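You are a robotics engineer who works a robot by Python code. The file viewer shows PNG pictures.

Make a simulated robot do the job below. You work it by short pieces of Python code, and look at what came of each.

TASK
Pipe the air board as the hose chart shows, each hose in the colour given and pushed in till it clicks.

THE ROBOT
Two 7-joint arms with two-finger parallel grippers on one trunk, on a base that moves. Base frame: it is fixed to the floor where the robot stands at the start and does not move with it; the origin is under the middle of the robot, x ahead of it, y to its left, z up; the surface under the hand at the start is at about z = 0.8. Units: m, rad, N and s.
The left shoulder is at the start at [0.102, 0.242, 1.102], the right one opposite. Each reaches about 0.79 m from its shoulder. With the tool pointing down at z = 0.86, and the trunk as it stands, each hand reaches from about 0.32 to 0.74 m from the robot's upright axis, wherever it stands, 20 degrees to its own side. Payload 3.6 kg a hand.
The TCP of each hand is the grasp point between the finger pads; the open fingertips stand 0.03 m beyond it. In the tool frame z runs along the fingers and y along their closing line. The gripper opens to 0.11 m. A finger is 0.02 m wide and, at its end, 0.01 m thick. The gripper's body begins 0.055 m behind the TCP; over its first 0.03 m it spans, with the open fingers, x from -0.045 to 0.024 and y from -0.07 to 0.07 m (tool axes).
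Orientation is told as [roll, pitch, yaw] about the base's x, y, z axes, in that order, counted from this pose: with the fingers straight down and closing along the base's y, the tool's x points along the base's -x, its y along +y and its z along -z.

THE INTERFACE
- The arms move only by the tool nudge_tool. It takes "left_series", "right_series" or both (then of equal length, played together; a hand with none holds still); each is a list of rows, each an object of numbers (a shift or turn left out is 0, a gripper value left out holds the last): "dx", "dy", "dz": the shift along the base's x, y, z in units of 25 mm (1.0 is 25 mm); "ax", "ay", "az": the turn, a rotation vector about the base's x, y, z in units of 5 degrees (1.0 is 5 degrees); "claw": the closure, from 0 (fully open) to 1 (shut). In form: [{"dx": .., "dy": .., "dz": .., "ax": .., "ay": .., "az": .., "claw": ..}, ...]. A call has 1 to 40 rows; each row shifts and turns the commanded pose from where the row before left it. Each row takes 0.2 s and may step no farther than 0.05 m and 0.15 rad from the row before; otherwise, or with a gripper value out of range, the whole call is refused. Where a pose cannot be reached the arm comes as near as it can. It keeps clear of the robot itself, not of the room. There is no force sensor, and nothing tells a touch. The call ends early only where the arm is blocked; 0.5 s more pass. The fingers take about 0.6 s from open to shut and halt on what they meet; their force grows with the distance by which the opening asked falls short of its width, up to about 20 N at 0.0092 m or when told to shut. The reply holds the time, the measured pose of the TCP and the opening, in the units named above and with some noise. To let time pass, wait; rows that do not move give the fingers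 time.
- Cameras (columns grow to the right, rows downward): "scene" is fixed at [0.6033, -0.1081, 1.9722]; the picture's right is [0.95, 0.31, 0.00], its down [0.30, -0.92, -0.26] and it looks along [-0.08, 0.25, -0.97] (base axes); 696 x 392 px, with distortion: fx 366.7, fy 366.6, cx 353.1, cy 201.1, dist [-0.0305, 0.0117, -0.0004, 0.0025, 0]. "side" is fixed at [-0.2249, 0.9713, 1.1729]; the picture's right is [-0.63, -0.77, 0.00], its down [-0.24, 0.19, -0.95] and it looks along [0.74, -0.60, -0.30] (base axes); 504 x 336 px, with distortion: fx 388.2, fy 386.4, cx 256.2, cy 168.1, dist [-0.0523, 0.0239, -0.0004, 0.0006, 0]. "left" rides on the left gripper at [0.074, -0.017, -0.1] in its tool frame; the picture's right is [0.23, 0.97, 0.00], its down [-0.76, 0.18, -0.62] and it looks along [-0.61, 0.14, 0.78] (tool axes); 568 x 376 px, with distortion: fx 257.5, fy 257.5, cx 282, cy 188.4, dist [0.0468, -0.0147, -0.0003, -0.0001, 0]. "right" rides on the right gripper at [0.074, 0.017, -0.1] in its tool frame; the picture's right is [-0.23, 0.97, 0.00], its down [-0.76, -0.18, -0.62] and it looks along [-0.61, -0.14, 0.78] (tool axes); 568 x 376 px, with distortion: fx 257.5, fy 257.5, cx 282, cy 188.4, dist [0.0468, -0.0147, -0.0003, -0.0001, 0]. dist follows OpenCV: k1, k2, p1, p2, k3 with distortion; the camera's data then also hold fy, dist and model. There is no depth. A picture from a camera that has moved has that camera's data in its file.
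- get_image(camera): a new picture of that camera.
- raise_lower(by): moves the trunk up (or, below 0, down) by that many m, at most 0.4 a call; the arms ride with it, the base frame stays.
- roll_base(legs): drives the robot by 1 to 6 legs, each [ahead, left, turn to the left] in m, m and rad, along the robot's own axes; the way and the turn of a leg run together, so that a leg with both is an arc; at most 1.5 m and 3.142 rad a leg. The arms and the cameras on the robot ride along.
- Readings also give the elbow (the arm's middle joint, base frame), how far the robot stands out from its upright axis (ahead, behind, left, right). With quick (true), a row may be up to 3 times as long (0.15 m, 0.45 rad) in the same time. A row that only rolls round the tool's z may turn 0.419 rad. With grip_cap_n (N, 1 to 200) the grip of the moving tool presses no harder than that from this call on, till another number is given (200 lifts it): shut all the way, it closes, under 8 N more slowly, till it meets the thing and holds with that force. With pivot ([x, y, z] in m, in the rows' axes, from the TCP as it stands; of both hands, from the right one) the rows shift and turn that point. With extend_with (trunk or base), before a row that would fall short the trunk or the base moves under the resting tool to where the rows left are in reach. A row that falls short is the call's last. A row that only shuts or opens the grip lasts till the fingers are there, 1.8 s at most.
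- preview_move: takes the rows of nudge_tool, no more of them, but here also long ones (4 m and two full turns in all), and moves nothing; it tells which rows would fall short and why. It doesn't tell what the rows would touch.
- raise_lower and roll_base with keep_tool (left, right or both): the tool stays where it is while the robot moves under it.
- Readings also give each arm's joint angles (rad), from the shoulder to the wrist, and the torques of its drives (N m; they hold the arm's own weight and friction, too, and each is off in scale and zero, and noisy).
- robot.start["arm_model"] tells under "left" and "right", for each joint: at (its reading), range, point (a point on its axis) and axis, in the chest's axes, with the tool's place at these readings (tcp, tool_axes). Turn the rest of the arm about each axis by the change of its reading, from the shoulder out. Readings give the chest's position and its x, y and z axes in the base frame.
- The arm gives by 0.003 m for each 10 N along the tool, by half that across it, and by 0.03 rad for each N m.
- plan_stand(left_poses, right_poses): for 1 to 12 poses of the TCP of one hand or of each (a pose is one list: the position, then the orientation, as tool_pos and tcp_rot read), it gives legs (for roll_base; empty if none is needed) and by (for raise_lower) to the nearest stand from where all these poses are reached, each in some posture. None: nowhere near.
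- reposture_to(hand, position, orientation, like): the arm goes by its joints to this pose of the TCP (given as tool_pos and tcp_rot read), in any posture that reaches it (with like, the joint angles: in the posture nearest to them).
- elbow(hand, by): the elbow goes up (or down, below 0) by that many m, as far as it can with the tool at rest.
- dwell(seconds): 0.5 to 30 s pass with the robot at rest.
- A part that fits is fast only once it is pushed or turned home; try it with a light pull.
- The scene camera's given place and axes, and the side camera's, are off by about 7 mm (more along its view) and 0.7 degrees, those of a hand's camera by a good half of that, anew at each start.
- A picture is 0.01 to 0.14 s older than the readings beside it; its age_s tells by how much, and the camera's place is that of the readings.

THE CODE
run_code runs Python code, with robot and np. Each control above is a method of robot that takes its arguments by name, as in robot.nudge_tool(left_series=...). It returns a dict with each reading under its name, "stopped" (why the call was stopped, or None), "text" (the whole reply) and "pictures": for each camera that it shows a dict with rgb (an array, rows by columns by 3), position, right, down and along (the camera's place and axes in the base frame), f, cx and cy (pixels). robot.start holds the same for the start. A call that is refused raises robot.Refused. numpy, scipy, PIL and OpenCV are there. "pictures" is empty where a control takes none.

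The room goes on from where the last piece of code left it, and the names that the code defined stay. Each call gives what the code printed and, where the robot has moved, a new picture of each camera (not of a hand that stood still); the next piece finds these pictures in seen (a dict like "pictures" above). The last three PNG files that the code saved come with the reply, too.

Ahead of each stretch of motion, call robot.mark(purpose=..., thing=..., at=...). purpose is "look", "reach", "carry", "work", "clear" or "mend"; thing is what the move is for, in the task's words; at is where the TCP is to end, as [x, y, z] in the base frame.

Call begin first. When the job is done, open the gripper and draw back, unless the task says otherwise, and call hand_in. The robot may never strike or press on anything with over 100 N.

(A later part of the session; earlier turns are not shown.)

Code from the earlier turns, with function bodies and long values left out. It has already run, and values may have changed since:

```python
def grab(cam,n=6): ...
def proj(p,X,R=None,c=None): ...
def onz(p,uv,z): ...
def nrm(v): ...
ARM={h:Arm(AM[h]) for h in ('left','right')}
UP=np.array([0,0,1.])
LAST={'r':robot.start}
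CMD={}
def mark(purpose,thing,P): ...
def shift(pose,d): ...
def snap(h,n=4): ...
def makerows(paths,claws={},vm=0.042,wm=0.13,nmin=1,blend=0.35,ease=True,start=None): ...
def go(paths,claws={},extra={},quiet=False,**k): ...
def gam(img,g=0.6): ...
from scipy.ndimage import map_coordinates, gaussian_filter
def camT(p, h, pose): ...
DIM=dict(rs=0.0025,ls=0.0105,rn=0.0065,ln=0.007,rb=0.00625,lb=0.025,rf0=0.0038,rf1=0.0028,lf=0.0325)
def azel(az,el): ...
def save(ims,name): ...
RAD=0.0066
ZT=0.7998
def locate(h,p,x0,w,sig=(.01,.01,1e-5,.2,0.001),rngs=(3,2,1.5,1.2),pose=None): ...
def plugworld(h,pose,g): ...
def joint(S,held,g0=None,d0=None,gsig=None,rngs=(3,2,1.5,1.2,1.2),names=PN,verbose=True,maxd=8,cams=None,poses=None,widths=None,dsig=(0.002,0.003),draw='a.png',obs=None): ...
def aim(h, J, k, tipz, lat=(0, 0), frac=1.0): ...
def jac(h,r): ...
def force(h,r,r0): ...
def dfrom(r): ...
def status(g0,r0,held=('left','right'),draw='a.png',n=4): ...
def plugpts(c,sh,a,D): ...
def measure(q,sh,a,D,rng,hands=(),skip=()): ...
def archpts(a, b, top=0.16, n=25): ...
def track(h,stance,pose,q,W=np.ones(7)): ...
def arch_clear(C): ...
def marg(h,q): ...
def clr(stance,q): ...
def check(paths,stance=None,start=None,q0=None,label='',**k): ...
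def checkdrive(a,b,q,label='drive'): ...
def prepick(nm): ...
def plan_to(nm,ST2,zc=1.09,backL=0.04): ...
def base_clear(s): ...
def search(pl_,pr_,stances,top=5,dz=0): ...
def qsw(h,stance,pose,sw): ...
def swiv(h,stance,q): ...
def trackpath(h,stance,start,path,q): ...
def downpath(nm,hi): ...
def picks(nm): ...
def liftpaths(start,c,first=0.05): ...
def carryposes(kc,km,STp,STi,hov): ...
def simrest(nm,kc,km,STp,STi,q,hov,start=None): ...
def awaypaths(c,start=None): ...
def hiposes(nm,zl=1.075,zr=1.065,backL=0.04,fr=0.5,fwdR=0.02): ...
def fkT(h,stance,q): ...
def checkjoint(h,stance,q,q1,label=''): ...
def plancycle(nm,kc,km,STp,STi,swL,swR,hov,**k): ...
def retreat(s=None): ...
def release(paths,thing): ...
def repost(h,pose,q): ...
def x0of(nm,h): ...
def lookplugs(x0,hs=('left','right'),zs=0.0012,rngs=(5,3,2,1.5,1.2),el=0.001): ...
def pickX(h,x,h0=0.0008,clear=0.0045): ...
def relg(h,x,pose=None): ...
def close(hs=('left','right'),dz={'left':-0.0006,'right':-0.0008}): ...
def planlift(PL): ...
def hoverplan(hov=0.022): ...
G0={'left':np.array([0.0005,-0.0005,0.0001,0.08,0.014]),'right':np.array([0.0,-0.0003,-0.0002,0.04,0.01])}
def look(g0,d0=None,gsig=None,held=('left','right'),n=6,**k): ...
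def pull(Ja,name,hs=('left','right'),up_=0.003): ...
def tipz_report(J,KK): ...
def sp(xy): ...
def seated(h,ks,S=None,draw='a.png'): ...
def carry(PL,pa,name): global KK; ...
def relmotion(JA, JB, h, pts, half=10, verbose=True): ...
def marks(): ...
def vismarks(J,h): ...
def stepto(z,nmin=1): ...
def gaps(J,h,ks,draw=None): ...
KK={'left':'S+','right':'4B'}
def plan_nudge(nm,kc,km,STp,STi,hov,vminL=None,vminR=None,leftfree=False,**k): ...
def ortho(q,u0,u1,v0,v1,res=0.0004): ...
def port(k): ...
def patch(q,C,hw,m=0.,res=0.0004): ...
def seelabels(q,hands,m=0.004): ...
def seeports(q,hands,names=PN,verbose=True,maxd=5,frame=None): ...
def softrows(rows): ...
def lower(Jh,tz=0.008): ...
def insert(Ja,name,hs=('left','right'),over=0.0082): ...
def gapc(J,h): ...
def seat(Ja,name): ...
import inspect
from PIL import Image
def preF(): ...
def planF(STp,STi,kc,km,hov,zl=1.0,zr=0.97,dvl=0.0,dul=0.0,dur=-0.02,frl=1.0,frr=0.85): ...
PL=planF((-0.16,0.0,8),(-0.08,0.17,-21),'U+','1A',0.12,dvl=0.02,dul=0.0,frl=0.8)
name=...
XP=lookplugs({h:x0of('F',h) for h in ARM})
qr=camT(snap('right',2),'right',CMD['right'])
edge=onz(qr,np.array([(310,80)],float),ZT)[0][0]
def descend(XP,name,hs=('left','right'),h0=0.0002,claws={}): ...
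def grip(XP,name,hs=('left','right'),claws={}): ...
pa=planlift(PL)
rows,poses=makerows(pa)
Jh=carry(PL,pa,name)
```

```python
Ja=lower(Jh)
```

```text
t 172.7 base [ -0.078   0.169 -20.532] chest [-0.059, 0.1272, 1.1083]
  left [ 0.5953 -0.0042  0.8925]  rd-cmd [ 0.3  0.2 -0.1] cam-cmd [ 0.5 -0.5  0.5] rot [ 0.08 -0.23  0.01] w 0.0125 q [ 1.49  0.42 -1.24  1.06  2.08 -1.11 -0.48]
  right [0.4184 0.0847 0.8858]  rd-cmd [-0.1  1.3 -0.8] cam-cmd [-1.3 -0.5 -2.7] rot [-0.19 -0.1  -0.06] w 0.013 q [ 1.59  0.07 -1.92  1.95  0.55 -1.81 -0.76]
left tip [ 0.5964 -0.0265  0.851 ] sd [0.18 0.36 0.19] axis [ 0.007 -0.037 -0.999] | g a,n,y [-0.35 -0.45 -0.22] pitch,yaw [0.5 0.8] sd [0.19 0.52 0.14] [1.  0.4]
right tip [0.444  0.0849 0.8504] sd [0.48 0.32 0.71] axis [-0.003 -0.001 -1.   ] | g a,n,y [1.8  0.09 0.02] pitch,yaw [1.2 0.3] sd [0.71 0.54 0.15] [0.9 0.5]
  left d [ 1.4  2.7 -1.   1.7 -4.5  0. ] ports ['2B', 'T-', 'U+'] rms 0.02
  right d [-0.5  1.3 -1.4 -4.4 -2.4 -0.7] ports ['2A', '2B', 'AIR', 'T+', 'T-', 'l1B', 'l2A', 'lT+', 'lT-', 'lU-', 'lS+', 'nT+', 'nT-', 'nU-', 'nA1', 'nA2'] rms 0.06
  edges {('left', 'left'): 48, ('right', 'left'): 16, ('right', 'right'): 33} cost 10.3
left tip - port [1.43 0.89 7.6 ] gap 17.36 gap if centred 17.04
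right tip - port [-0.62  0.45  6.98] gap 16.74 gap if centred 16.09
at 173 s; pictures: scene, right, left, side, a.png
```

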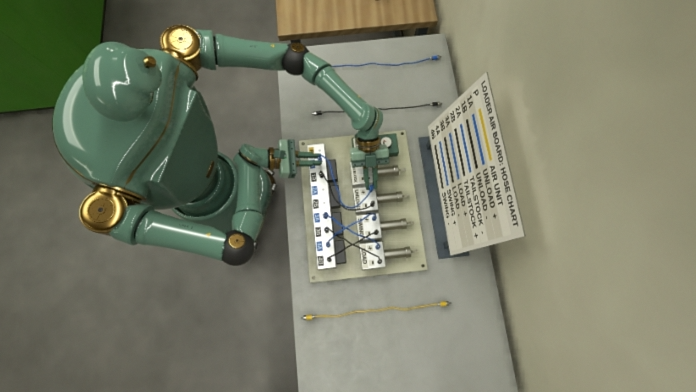

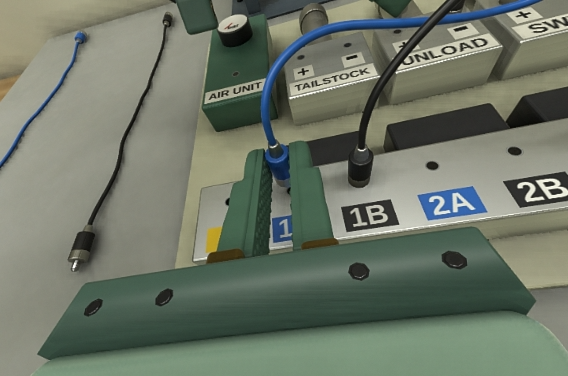

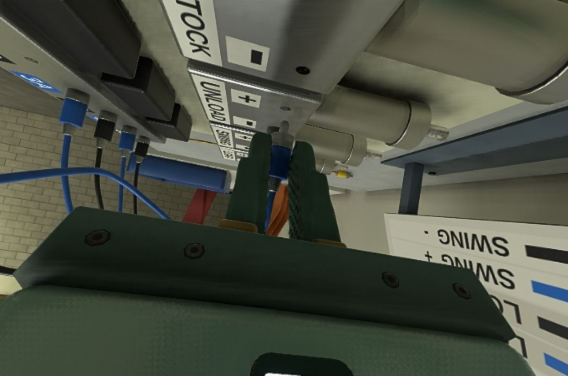

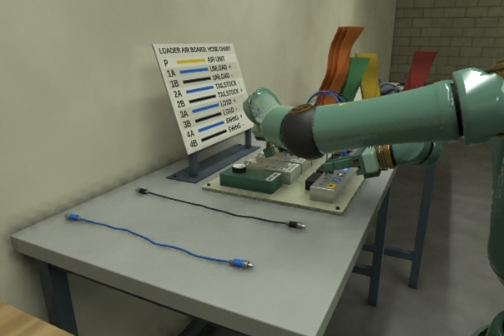

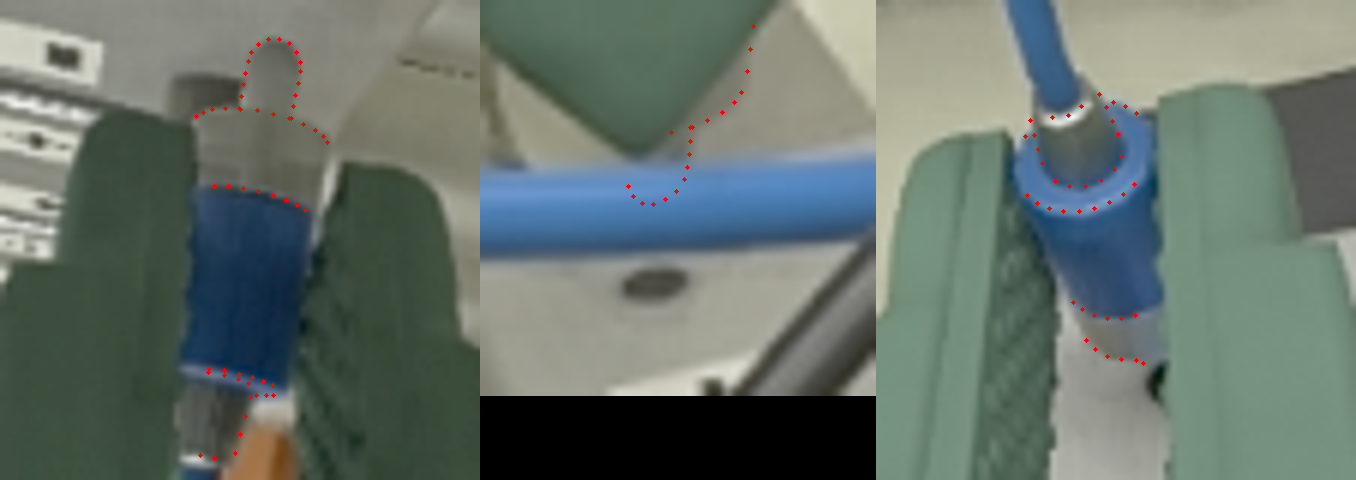

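```python
ps=grab('scene',8); img=np.clip(ps['rgbf'] if 'rgbf' in ps else ps['rgb'],0,255).astype(np.uint8)
Image.fromarray(img[130:280,290:420]).resize((1040,1200),Image.LANCZOS).save('b.png')
Image.fromarray(np.clip(Ja['S']['right']['rgb'],0,255).astype(np.uint8)[0:240,220:568]).resize((1392,960),Image.LANCZOS).save('c.png')
```

```text
at 173 s; pictures: b.png, c.png
```

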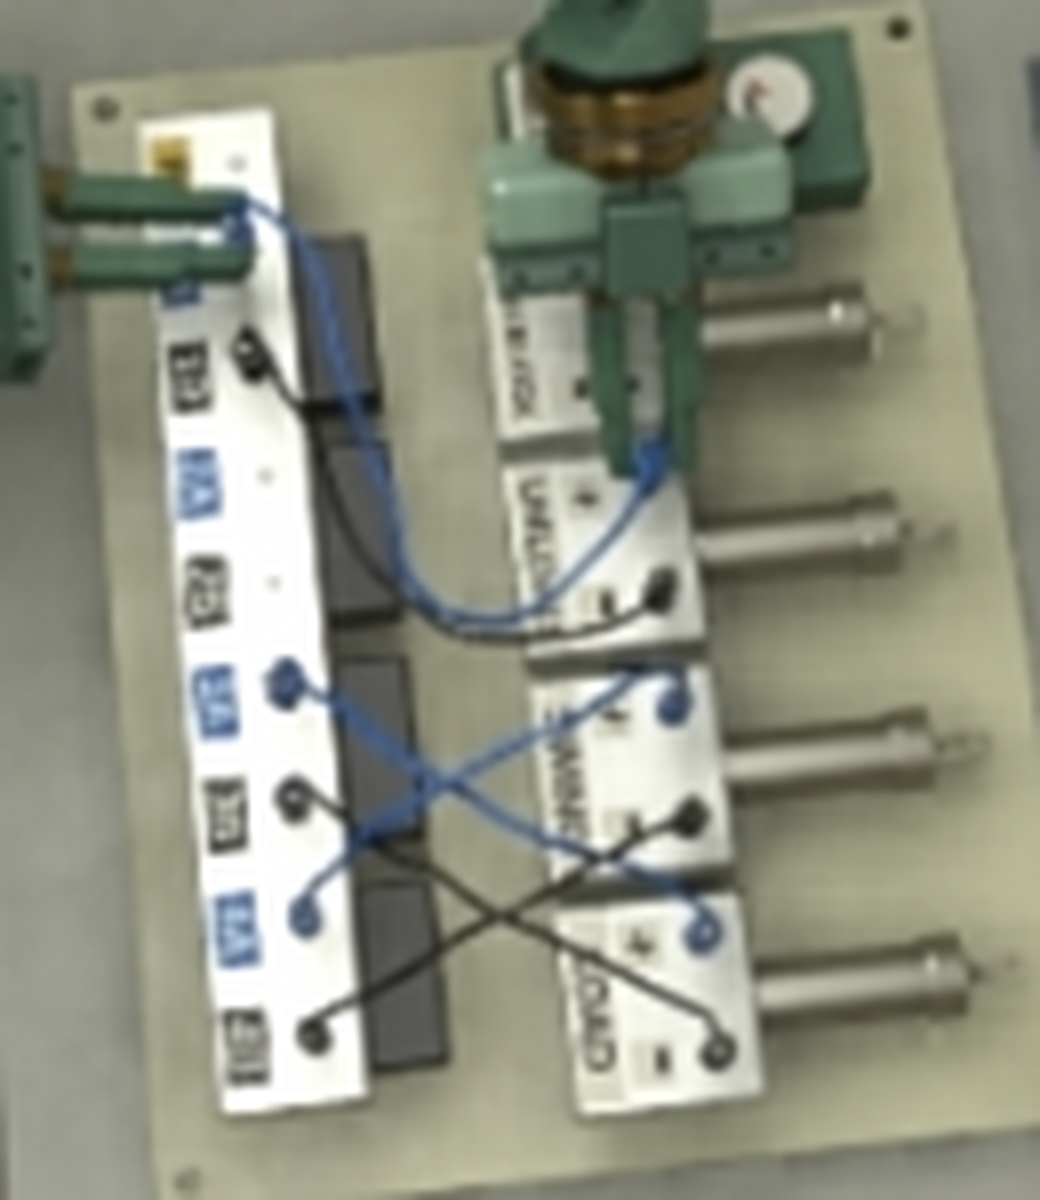

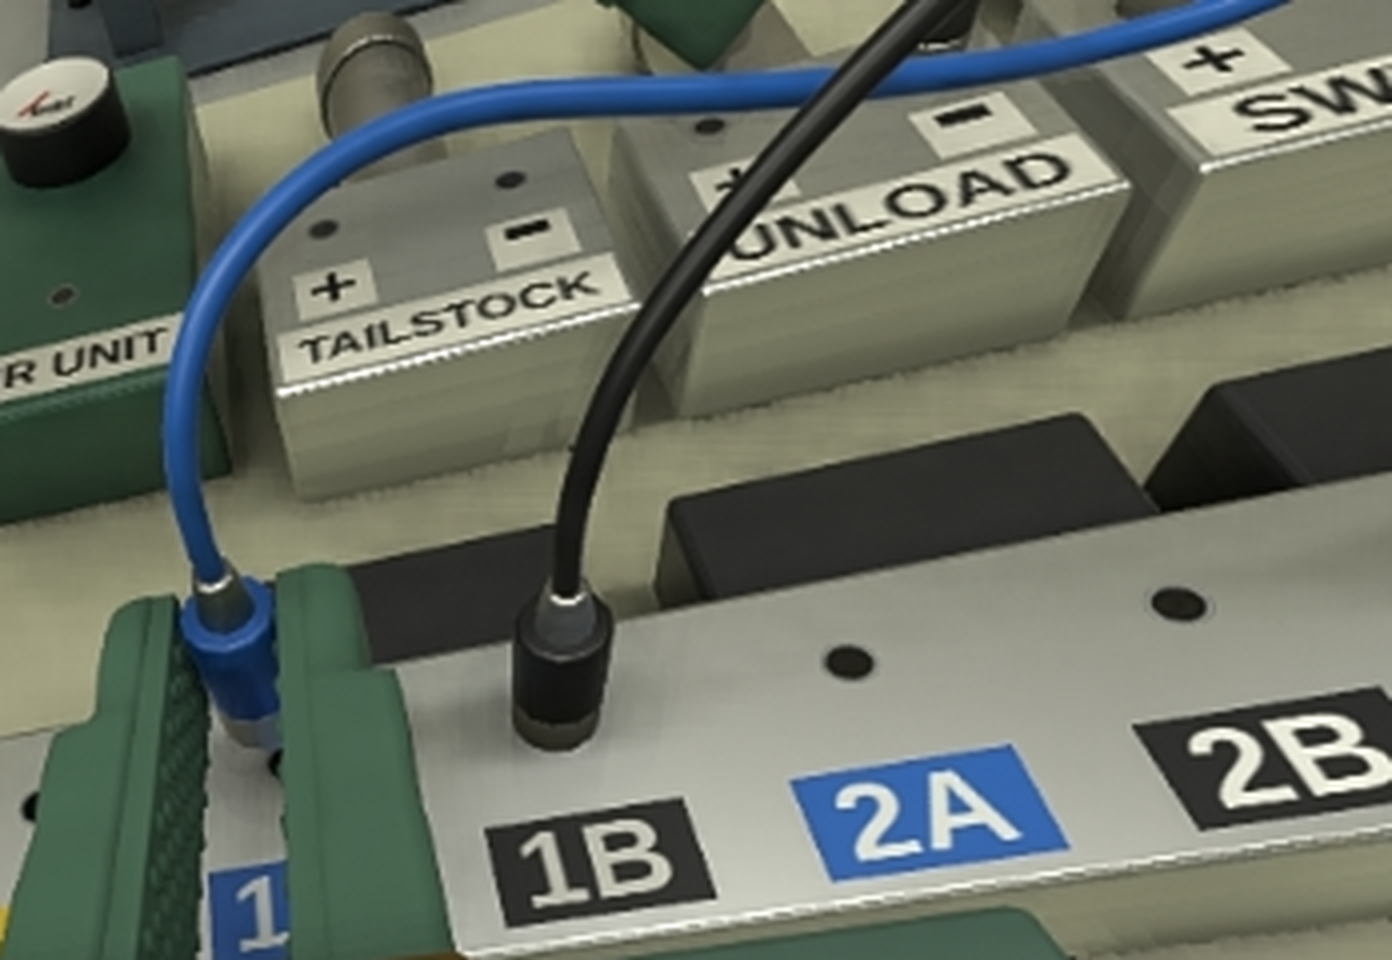

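```python
SKIP=set()
src=inspect.getsource(joint).replace("if Y[2]<0.05 or np.hypot","if (c,h) in SKIP or Y[2]<0.05 or np.hypot")
exec(src); JOINT_SRC=src
SKIP={('right','left')}
r=Ja['r']
for i in range(2):
    J2=look(Jh['g'],d0={h:0.5*(Jh['d'][h]+dfrom(r)[h]) for h in ARM},n=8); J2['r']=r
Image.fromarray(gam(np.clip(J2['S']['left']['rgb'],0,255).astype(np.uint8)[50:170,220:350],0.7)).resize((1170,1080),Image.LANCZOS).save('b.png')
```

```text
left tip [ 0.5964 -0.0265  0.851 ] sd [0.18 0.7  0.3 ] axis [ 0.007 -0.038 -0.999] | g a,n,y [-0.35 -0.46 -0.22] pitch,yaw [0.4 0.8] sd [0.25 0.77 0.14] [1.  0.4]
right tip [0.444  0.0849 0.8504] sd [0.48 0.32 0.71] axis [-0.002 -0.001 -1.   ] | g a,n,y [1.8  0.09 0.02] pitch,yaw [1.2 0.3] sd [0.71 0.54 0.15] [0.9 0.5]
  left d [ 1.4  2.7 -1.   1.5 -4.5  0.1] ports ['2B', 'T-', 'U+'] rms 0.02
  right d [-0.5  1.3 -1.4 -4.4 -2.4 -0.7] ports ['2A', '2B', 'AIR', 'T+', 'T-', 'l1B', 'l2A', 'lT+', 'lT-', 'lU-', 'lS+', 'nT+', 'nT-', 'nU-', 'nA1', 'nA2'] rms 0.06
  edges {('left', 'left'): 48, ('right', 'right'): 33} cost 9.9
left tip - port [1.43 0.85 7.59] gap 17.35 gap if centred 17.05
right tip - port [-0.61  0.46  6.98] gap 16.75 gap if centred 16.1
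left tip [ 0.5964 -0.0265  0.851 ] sd [0.18 0.71 0.3 ] axis [ 0.007 -0.037 -0.999] | g a,n,y [-0.35 -0.46 -0.22] pitch,yaw [0.5 0.8] sd [0.26 0.77 0.14] [1.  0.4]
right tip [0.444  0.0849 0.8504] sd [0.48 0.32 0.71] axis [-0.003 -0.001 -1.   ] | g a,n,y [1.8  0.08 0.02] pitch,yaw [1.2 0.3] sd [0.71 0.54 0.15] [0.9 0.5]
  left d [ 1.4  2.7 -1.   1.6 -4.6  0.2] ports ['2B', 'T-', 'U+'] rms 0.02
  right d [-0.5  1.3 -1.4 -4.4 -2.4 -0.7] ports ['2A', '2B', 'AIR', 'T+', 'T-', 'l1B', 'l2A', 'lT+', 'lT-', 'lU-', 'lS+', 'nT+', 'nT-', 'nU-', 'nA1', 'nA2'] rms 0.06
  edges {('left', 'left'): 48, ('right', 'right'): 33} cost 10.0
left tip - port [1.43 0.88 7.61] gap 17.36 gap if centred 17.05
right tip - port [-0.62  0.46  6.97] gap 16.74 gap if centred 16.09
at 173 s; pictures: a.png, b.png
```

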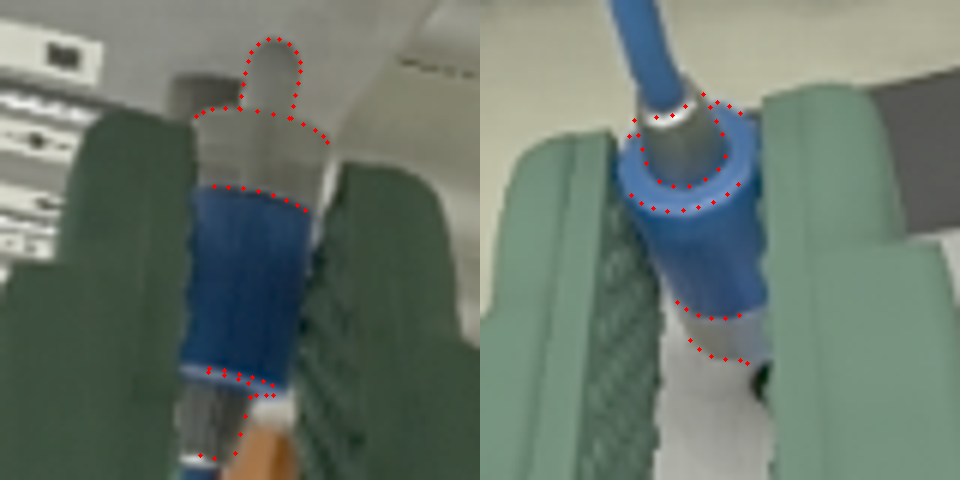

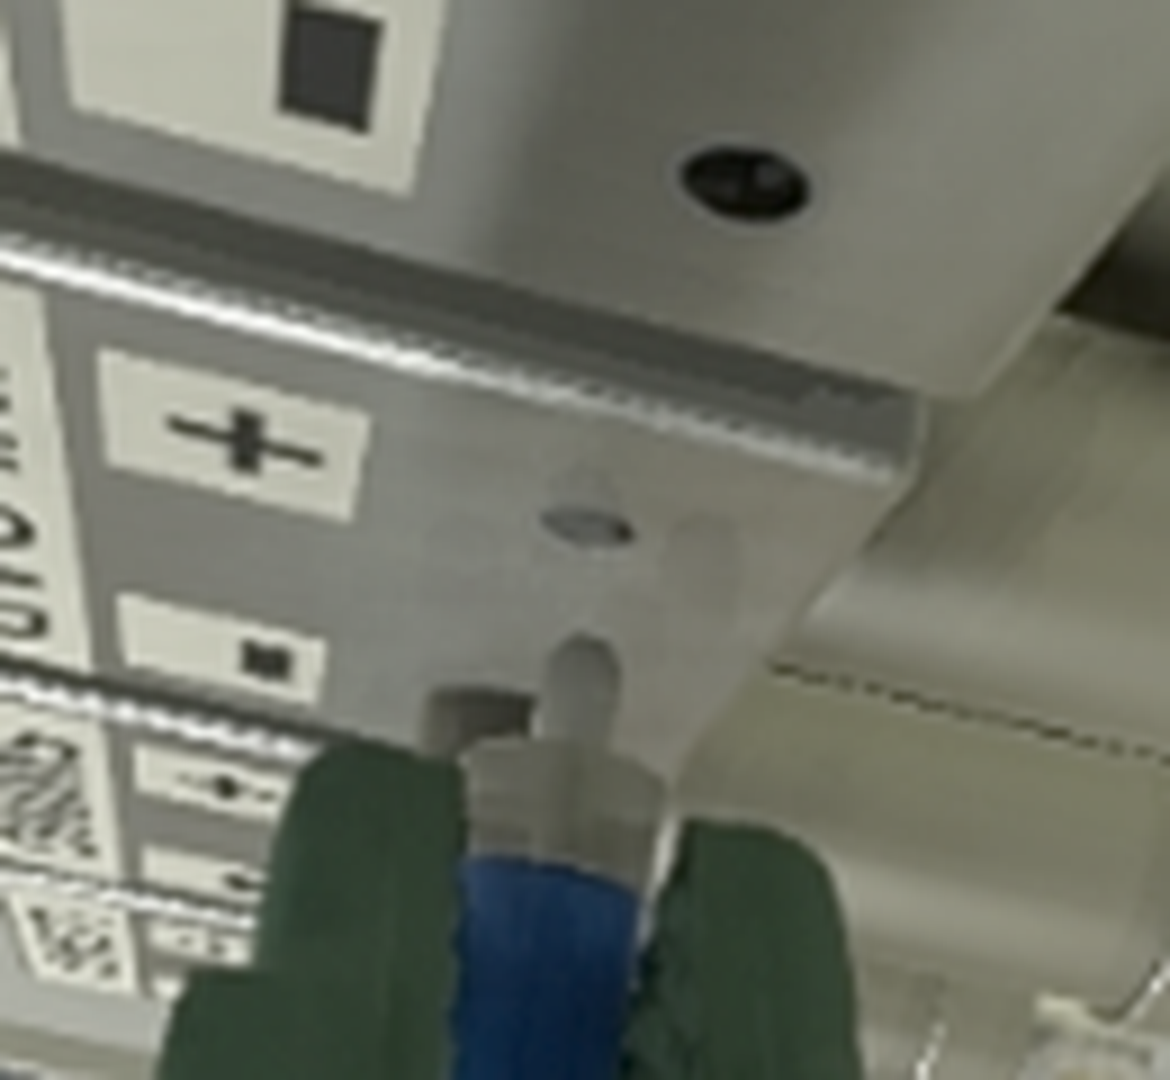

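```python
Ja=J2; LAT={'left':(0,0),'right':(-0.0007,-0.0003)}
Jp,Jq=seat(Ja,name)
```

```text
left entry: lag mm 1.8 force [-0.7  1.2  4.9]
right entry: lag mm 3.6 force [-1.7 -0.6  4.5]
NOT FREE
left tip [ 0.5951 -0.0274  0.8413] sd [0.18 0.92 0.4 ] axis [-0.003  0.015 -1.   ] | g a,n,y [-0.56 -0.33 -0.13] pitch,yaw [1.7 1. ] sd [0.18 0.45 0.13] [1.2 0.3]
right tip [0.4437 0.0841 0.842 ] sd [0.47 0.31 0.56] axis [-0.005  0.    -1.   ] | g a,n,y [1.7  0.13 0.09] pitch,yaw [1.6 0.2] sd [0.55 0.41 0.15] [0.8 0.5]
  left d [ 1.6  2.3  0.5 -4.6  1.4 -1.2] ports ['2B', 'T-'] rms 0.01
  right d [-0.6  1.3  1.  -5.3 -4.5 -0.4] ports ['2A', '2B', 'AIR', 'T+', 'l1B', 'l2A', 'lT+', 'lT-', 'nT+', 'nT-', 'nU+', 'nU-', 'nA1', 'nA2'] rms 0.14
  edges {('left', 'left'): 40, ('right', 'right'): 31} cost 15.2
left tip - port [ 0.08 -0.04 -2.1 ] gap 7.67 gap if centred 7.73
right tip - port [-0.94 -0.32 -1.44] gap 8.33 gap if centred 7.04
left force on hand [-0.7  1.2  4.9]
right force on hand [-1.7 -0.6  4.5]
CHECK
at 174 s; pictures: scene, right, left, side, a.png
```

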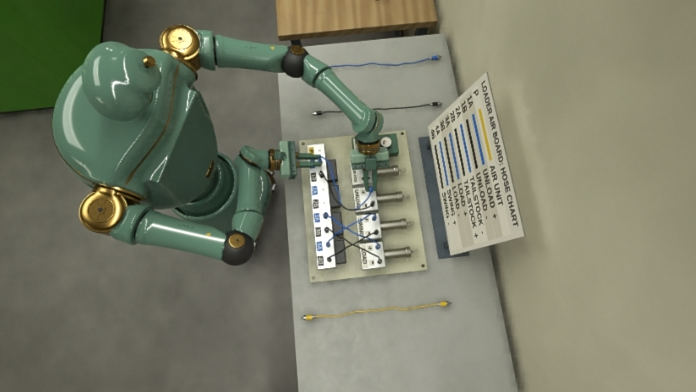

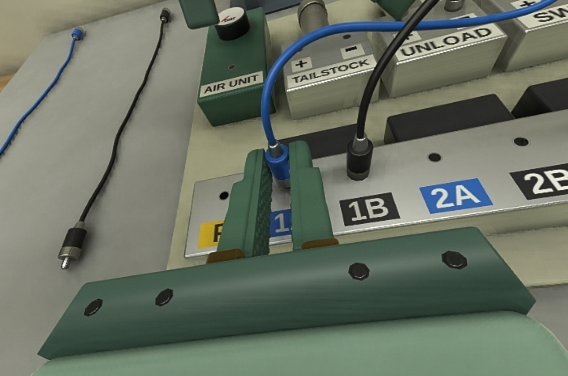

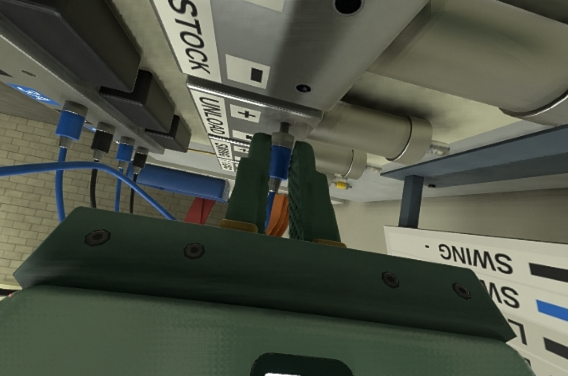

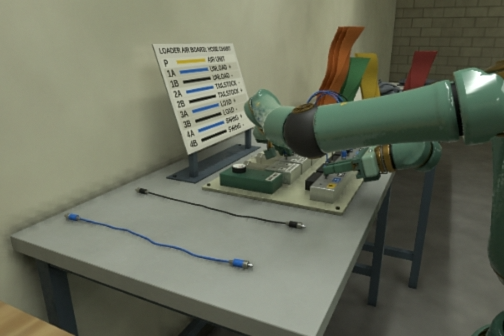

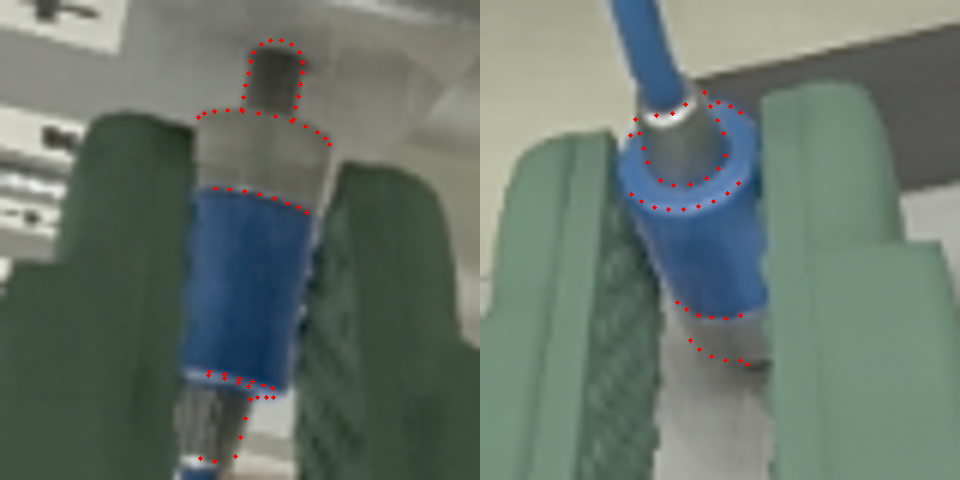

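```python
LAT={'left':(0,0),'right':(-0.0005,-0.0002)}
r=go({h:[aim(h,Ja,KK[h],-0.0115,LAT[h])] for h in ARM},vm=0.003)
Jm=status(Ja['g'],Ja['r'])
```

```text
t 175.1 base [ -0.078   0.169 -20.532] chest [-0.061, 0.1267, 1.1085]
  left [ 0.5945 -0.0065  0.8803]  rd-cmd [0.7 0.4 5.9] cam-cmd [ 1.8 -0.7  6.7] rot [-0.76 -0.48  0.35] w 0.0126 q [ 1.48  0.4  -1.25  1.03  2.07 -1.11 -0.48]
  right [0.4176 0.0844 0.8732]  rd-cmd [-1.   1.8  5.2] cam-cmd [-1.8  1.2  3.8] rot [-0.29 -0.84 -0.11] w 0.013 q [ 1.56  0.07 -1.95  1.92  0.5  -1.8  -0.74]
left tip [ 0.595  -0.0287  0.8392] sd [0.23 0.95 0.39] axis [ 0.005 -0.006 -1.   ] | g a,n,y [-1.09 -0.49 -0.1 ] pitch,yaw [0.9 1. ] sd [0.2  0.46 0.15] [1.4 0.4]
right tip [0.4437 0.0841 0.8385] sd [0.48 0.31 0.56] axis [ 0.006 -0.003 -1.   ] | g a,n,y [1.74 0.07 0.1 ] pitch,yaw [1.6 0.4] sd [0.55 0.41 0.15] [0.9 0.5]
  left d [  1.    1.8   5.2 -12.8  -6.8   5. ] ports ['2B', 'T-'] rms 0.0
  right d [ -1.2   1.3   4.8  -6.  -15.8  -1.3] ports ['2A', '2B', 'AIR', 'l1B', 'l2A', 'lT+', 'lT-', 'nT+', 'nT-', 'nU+', 'nA1', 'nA2'] rms 0.05
  edges {('left', 'left'): 31, ('right', 'right'): 29} cost 8.7
left tip - port [-0.01 -1.33 -4.23] gap 5.54 gap if centred 5.93
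right tip - port [-0.88 -0.38 -4.88] gap 4.89 gap if centred 3.57
left force on hand [ 5.  -1.2 10.5]
right force on hand [-2.2 -1.3 12.9]
at 175 s; pictures: scene, right, side, a.png
```

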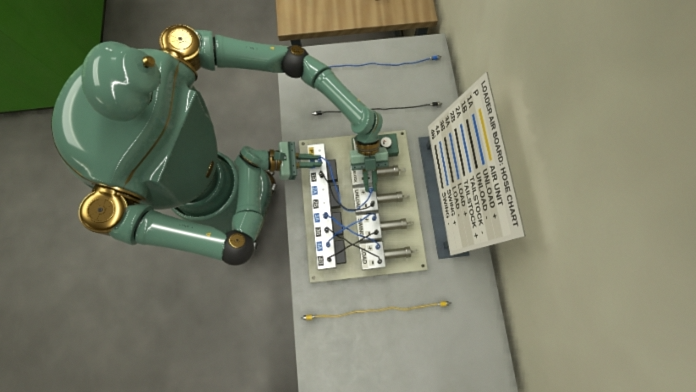

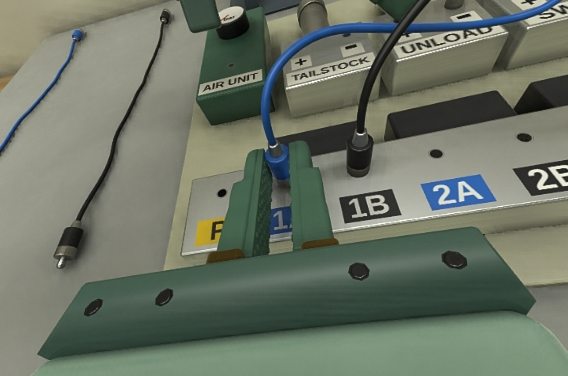

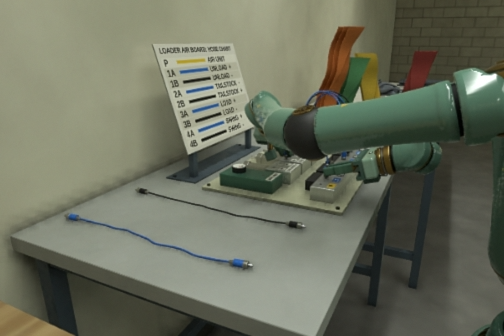

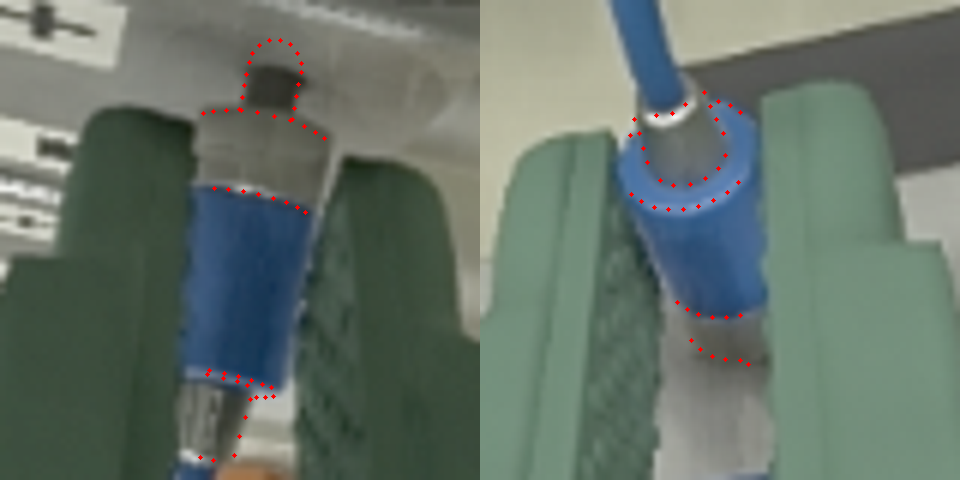

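```python
r=go({h:[aim(h,Ja,KK[h],-DIM['ls']-0.0082,LAT[h])] for h in ARM},vm=0.003)
Jp=status(Jm['g'],Ja['r']); print([round(gapc(Jp,h),2) for h in ARM])
```

```text
t 176.0 base [ -0.078   0.169 -20.532] chest [-0.0619, 0.1277, 1.1093]
  left [ 0.5939 -0.0066  0.8758]  rd-cmd [0.1 0.2 7.8] cam-cmd [ 1.3 -0.4  8.9] rot [-0.93 -0.41  0.27] w 0.0126 q [ 1.47  0.39 -1.25  1.02  2.07 -1.11 -0.5 ]
  right [0.4182 0.083  0.8697]  rd-cmd [-0.3  0.4  8.1] cam-cmd [-0.4  1.4  5.2] rot [-0.15 -1.31 -0.06] w 0.013 q [ 1.56  0.07 -1.96  1.91  0.48 -1.79 -0.74]
left tip [ 0.595  -0.0281  0.835 ] sd [0.39 0.85 0.25] axis [ 0.004 -0.006 -1.   ] | g a,n,y [-1.16 -0.49 -0.02] pitch,yaw [1.1 1. ] sd [0.21 0.47 0.21] [1.4 0.5]
right tip [0.4438 0.0841 0.8345] sd [0.5  0.32 0.54] axis [ 0.01  -0.004 -1.   ] | g a,n,y [1.76 0.04 0.12] pitch,yaw [1.8 0.5] sd [0.54 0.42 0.16] [0.8 0.5]
  left d [  1.    2.4   7.3 -16.1  -5.4   5.1] ports ['2B', 'T+', 'T-'] rms 0.0
  right d [ -1.3   1.3   7.   -4.6 -22.   -1.1] ports ['2A', '2B', 'AIR', 'l1B', 'l2A', 'lT+', 'lT-', 'lU-', 'nT+', 'nT-', 'nU+', 'nA1', 'nA2'] rms 0.06
  edges {('left', 'left'): 26, ('right', 'right'): 27} cost 8.7
left tip - port [ 0.04 -0.75 -8.43] gap 1.33 gap if centred 1.54
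right tip - port [-0.8  -0.4  -8.96] gap 0.81 gap if centred -0.44
left force on hand [ 2.3  2.3 16.2]
right force on hand [-1.3 -2.5 17.6]
[np.float64(1.33), np.float64(-0.44)]
at 176 s; pictures: scene, right, left, side, a.png
```

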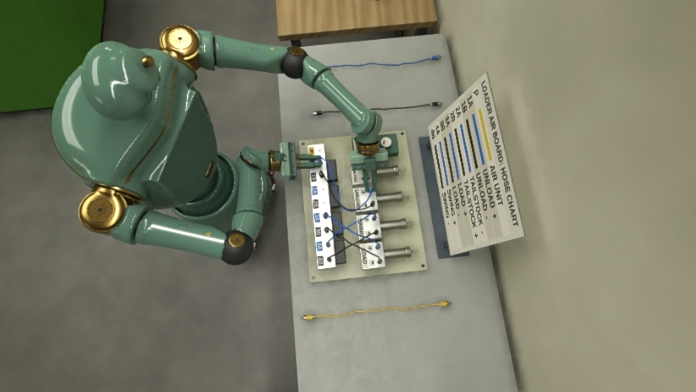

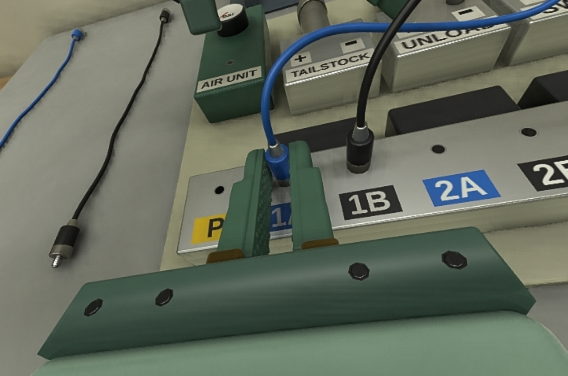

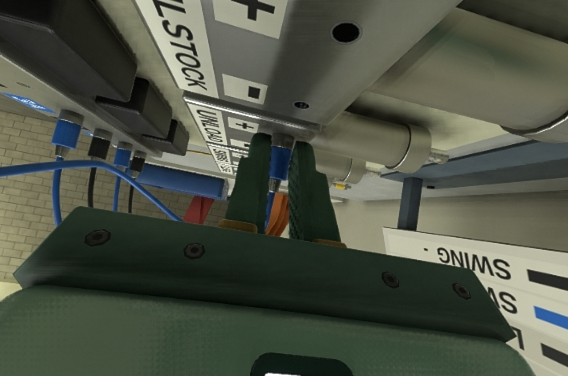

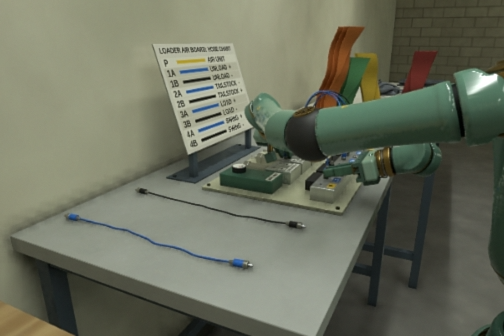

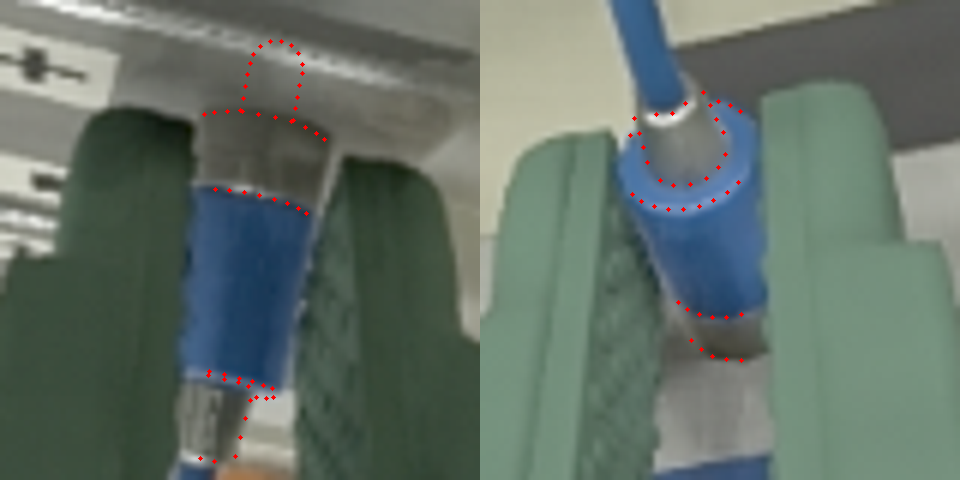

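```python
S={c:snap(c,10) for c in ARM}
q=Jp['Q']['left']; im=gam(np.clip(S['left']['rgbf'],0,255).astype(np.uint8),0.7)
box=(215,80,345,170); s=10
I=Image.fromarray(im).crop(box).resize(((box[2]-box[0])*s,(box[3]-box[1])*s),Image.LANCZOS)
from PIL import ImageDraw
D=ImageDraw.Draw(I)
for k,rr in (('U+',0.0066),('T-',0.0026)):
    pts=proj(q,np.array([port(k)+rr*np.array([np.cos(t),np.sin(t),0]) for t in np.linspace(0,2*np.pi,24)]))
    for x,y in pts: X=(x+0.5-box[0])*s; Y=(y+0.5-box[1])*s; D.ellipse([X-2,Y-2,X+2,Y+2],fill=(255,0,0))
I.save('b.png'); print(q['position'], Jp['OB']['left'])
for nms in (['T+','T-'],['T-'],['2B','T+','T-']):
    J=joint(S,['left','right'],g0=Jp['g'],d0=dfrom(LAST['r']),gsig={h:np.array([0.002,0.0005,0.0004,0.03,0.01]) for h in ARM},draw=None,dsig=(0.002,0.004),verbose=False,obs={'left':{k:Jp['OB']['left'][k] for k in nms},'right':Jp['OB']['right']}); print(nms,(J['d']['left']*1000).round(1)); tipz_report(J,KK)
```

```text
[0.5772 0.1206 0.8904] {'2B': array([22.9969, 84.5173]), 'T+': array([345.2825,  32.6555]), 'T-': array([301.1938, 104.9956])}
['T+', 'T-'] [  1.    2.4   7.3 -16.3  -6.4   5.2]
left tip - port [ 0.13 -0.71 -8.47] gap 1.3 gap if centred 1.51
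right tip - port [-0.81 -0.45 -8.98] gap 0.78 gap if centred -0.48
['T-'] [  1.3   0.8   6.6 -15.7  -6.4   5.7]
left tip - port [ 0.41 -2.4  -9.2 ] gap 0.56 gap if centred 1.29
right tip - port [-0.81 -0.45 -8.98] gap 0.78 gap if centred -0.48
['2B', 'T+', 'T-'] [  1.    2.4   7.3 -16.1  -5.4   5.1]
left tip - port [ 0.11 -0.68 -8.45] gap 1.31 gap if centred 1.51
right tip - port [-0.81 -0.45 -8.98] gap 0.78 gap if centred -0.48
at 176 s; pictures: b.png
```

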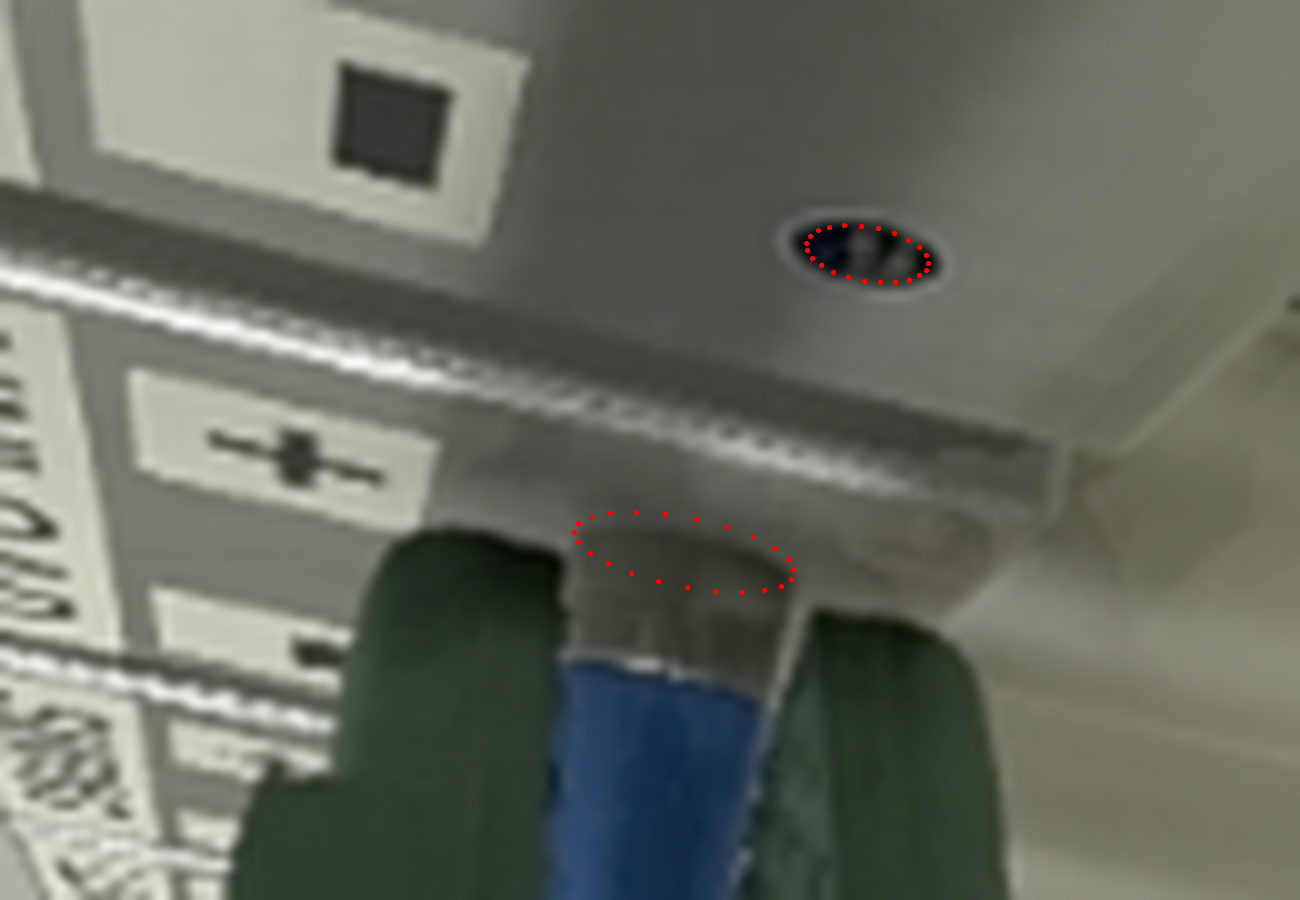

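```python
r=go({'left':[aim('left',Ja,KK['left'],-DIM['ls']-0.0107,(0,0))]},vm=0.003)
Jp2=status(Jp['g'],Ja['r']); print([round(gapc(Jp2,h),2) for h in ARM])
def showbase(J,k,h='left',box=(215,80,345,170),s=10,name='b.png'):
    q=J['Q'][h]; im=gam(np.clip(J['S'][h]['rgbf'],0,255).astype(np.uint8),0.7)
    I=Image.fromarray(im).crop(box).resize(((box[2]-box[0])*s,(box[3]-box[1])*s),Image.LANCZOS); D=ImageDraw.Draw(I)
    pts=proj(q,np.array([port(k)+0.0066*np.array([np.cos(t),np.sin(t),0]) for t in np.linspace(0,2*np.pi,24)]))
    for x,y in pts: X=(x+0.5-box[0])*s; Y=(y+0.5-box[1])*s; D.ellipse([X-2,Y-2,X+2,Y+2],fill=(255,0,0))
    I.save(name)
showbase(Jp2,'U+')
```

```text
t 176.6 base [ -0.078   0.169 -20.532] chest [-0.062, 0.1276, 1.1092]
  left [ 0.5955 -0.0066  0.8742]  rd-cmd [1.7 0.2 8.7] cam-cmd [ 0.5  0.6 11.4] rot [-1.17 -0.44  0.17] w 0.0126 q [ 1.47  0.39 -1.24  1.02  2.07 -1.11 -0.5 ]
  right [0.4182 0.083  0.8696]  rd-cmd [-0.3  0.4  8. ] cam-cmd [-0.5  1.4  5.2] rot [-0.17 -1.41 -0.08] w 0.013 q [ 1.56  0.07 -1.96  1.91  0.48 -1.79 -0.74]
left tip [ 0.5953 -0.0277  0.8347] sd [0.39 0.88 0.25] axis [ 0.009 -0.012 -1.   ] | g a,n,y [-1.79 -0.43  0.07] pitch,yaw [1.1 1.2] sd [0.21 0.47 0.22] [1.5 0.5]
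right tip [0.4438 0.084  0.8344] sd [0.5  0.32 0.55] axis [ 0.011 -0.006 -1.   ] | g a,n,y [1.79 0.03 0.13] pitch,yaw [1.8 0.6] sd [0.54 0.42 0.16] [0.8 0.5]
  left d [  1.    3.    8.7 -22.2  -7.5   5.1] ports ['2B', 'T+', 'T-'] rms 0.02
  right d [ -1.3   1.3   6.9  -5.1 -24.1  -1.6] ports ['2A', '2B', 'AIR', 'l1B', 'l2A', 'lT+', 'lT-', 'nT+', 'nT-', 'nU+', 'nA1', 'nA2'] rms 0.05
  edges {('left', 'left'): 19, ('right', 'right'): 27} cost 8.0
left tip - port [ 0.32 -0.33 -8.75] gap 1.01 gap if centred 1.08
right tip - port [-0.76 -0.46 -9.02] gap 0.75 gap if centred -0.47
left force on hand [ 3.3  1.  16.9]
right force on hand [ 1.4 -1.2 15.8]
[np.float64(1.01), np.float64(-0.47)]
at 177 s; pictures: scene, side, a.png, b.png
```

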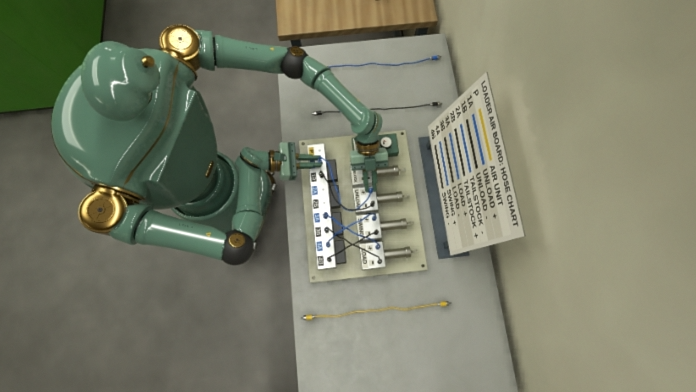

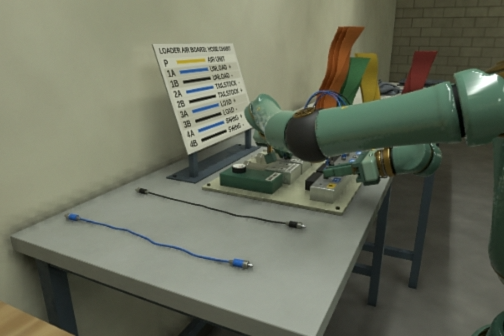

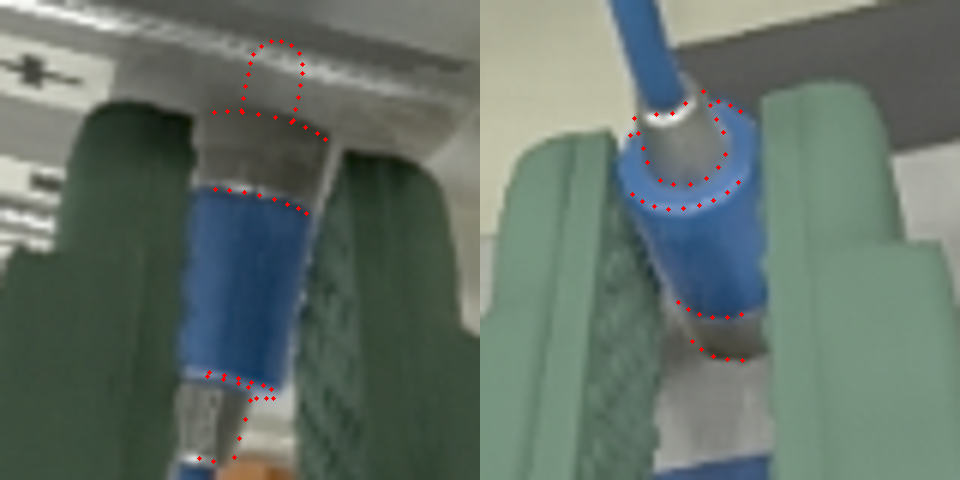

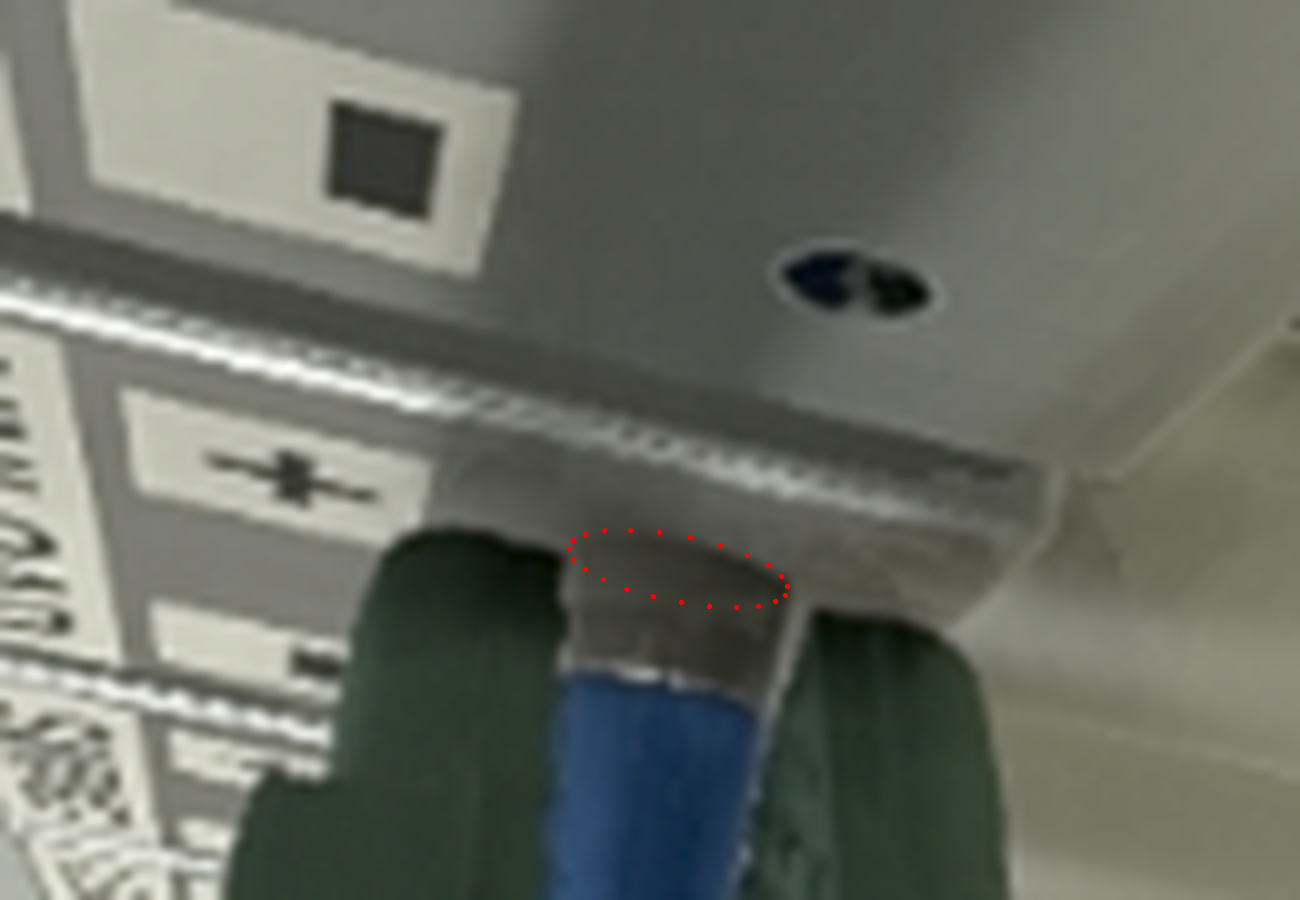

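```python
print({k:port(k).round(4) for k in ['U+','U-','T-','T+','lU+','lT-','lU-','nT-','nT+','nU+']}); print(DIM)
qa=J2['Q']['left']; qb=Jp2['Q']['left']
def planeimg(q,u0,u1,v0,v1,res=0.0002,z=None):
    U,V=np.meshgrid(np.arange(u0,u1,res),np.arange(v0,v1,res)); X=np.c_[U.ravel(),V.ravel(),np.full(U.size,z or port('U+')[2])]; uv=proj(q,X)
    return np.stack([map_coordinates(q['rgbf'][...,c],[uv[:,1],uv[:,0]],order=3).reshape(U.shape) for c in range(3)],-1)
A=planeimg(qa,0.54,0.62,-0.09,0.08); B=planeimg(qb,0.54,0.62,-0.09,0.08); C=planeimg(Jp['Q']['left'],0.54,0.62,-0.09,0.08)
Image.fromarray(gam(np.clip(np.hstack([A,C,B]),0,255).astype(np.uint8),0.7)).save('b.png')
```

```text
{'U+': array([ 0.595 , -0.0274,  0.8434]), 'U-': array([ 0.5951, -0.0724,  0.8434]), 'T-': array([0.5948, 0.0176, 0.8434]), 'T+': array([0.5947, 0.0626, 0.8434]), 'lU+': array([ 0.572 , -0.0274,  0.8434]), 'lT-': array([0.5718, 0.0176, 0.8434]), 'lU-': array([ 0.5721, -0.0724,  0.8434]), 'nT-': array([0.5505, 0.0246, 0.8434]), 'nT+': array([0.5504, 0.0556, 0.8434]), 'nU+': array([ 0.5507, -0.0344,  0.8434])}
{'rs': np.float64(0.0026457765309246917), 'ls': np.float64(0.009765092574153148), 'rn': np.float64(0.006793385823109953), 'ln': np.float64(0.007642566842668569), 'rb': np.float64(0.006582574376876321), 'lb': np.float64(0.02506724412972788), 'rf0': np.float64(0.0037063560596665027), 'rf1': np.float64(0.003278648162363332), 'lf': np.float64(0.03280062215346689), 'r1': np.float64(0.006450922889338794)}
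at 177 s; pictures: b.png
```

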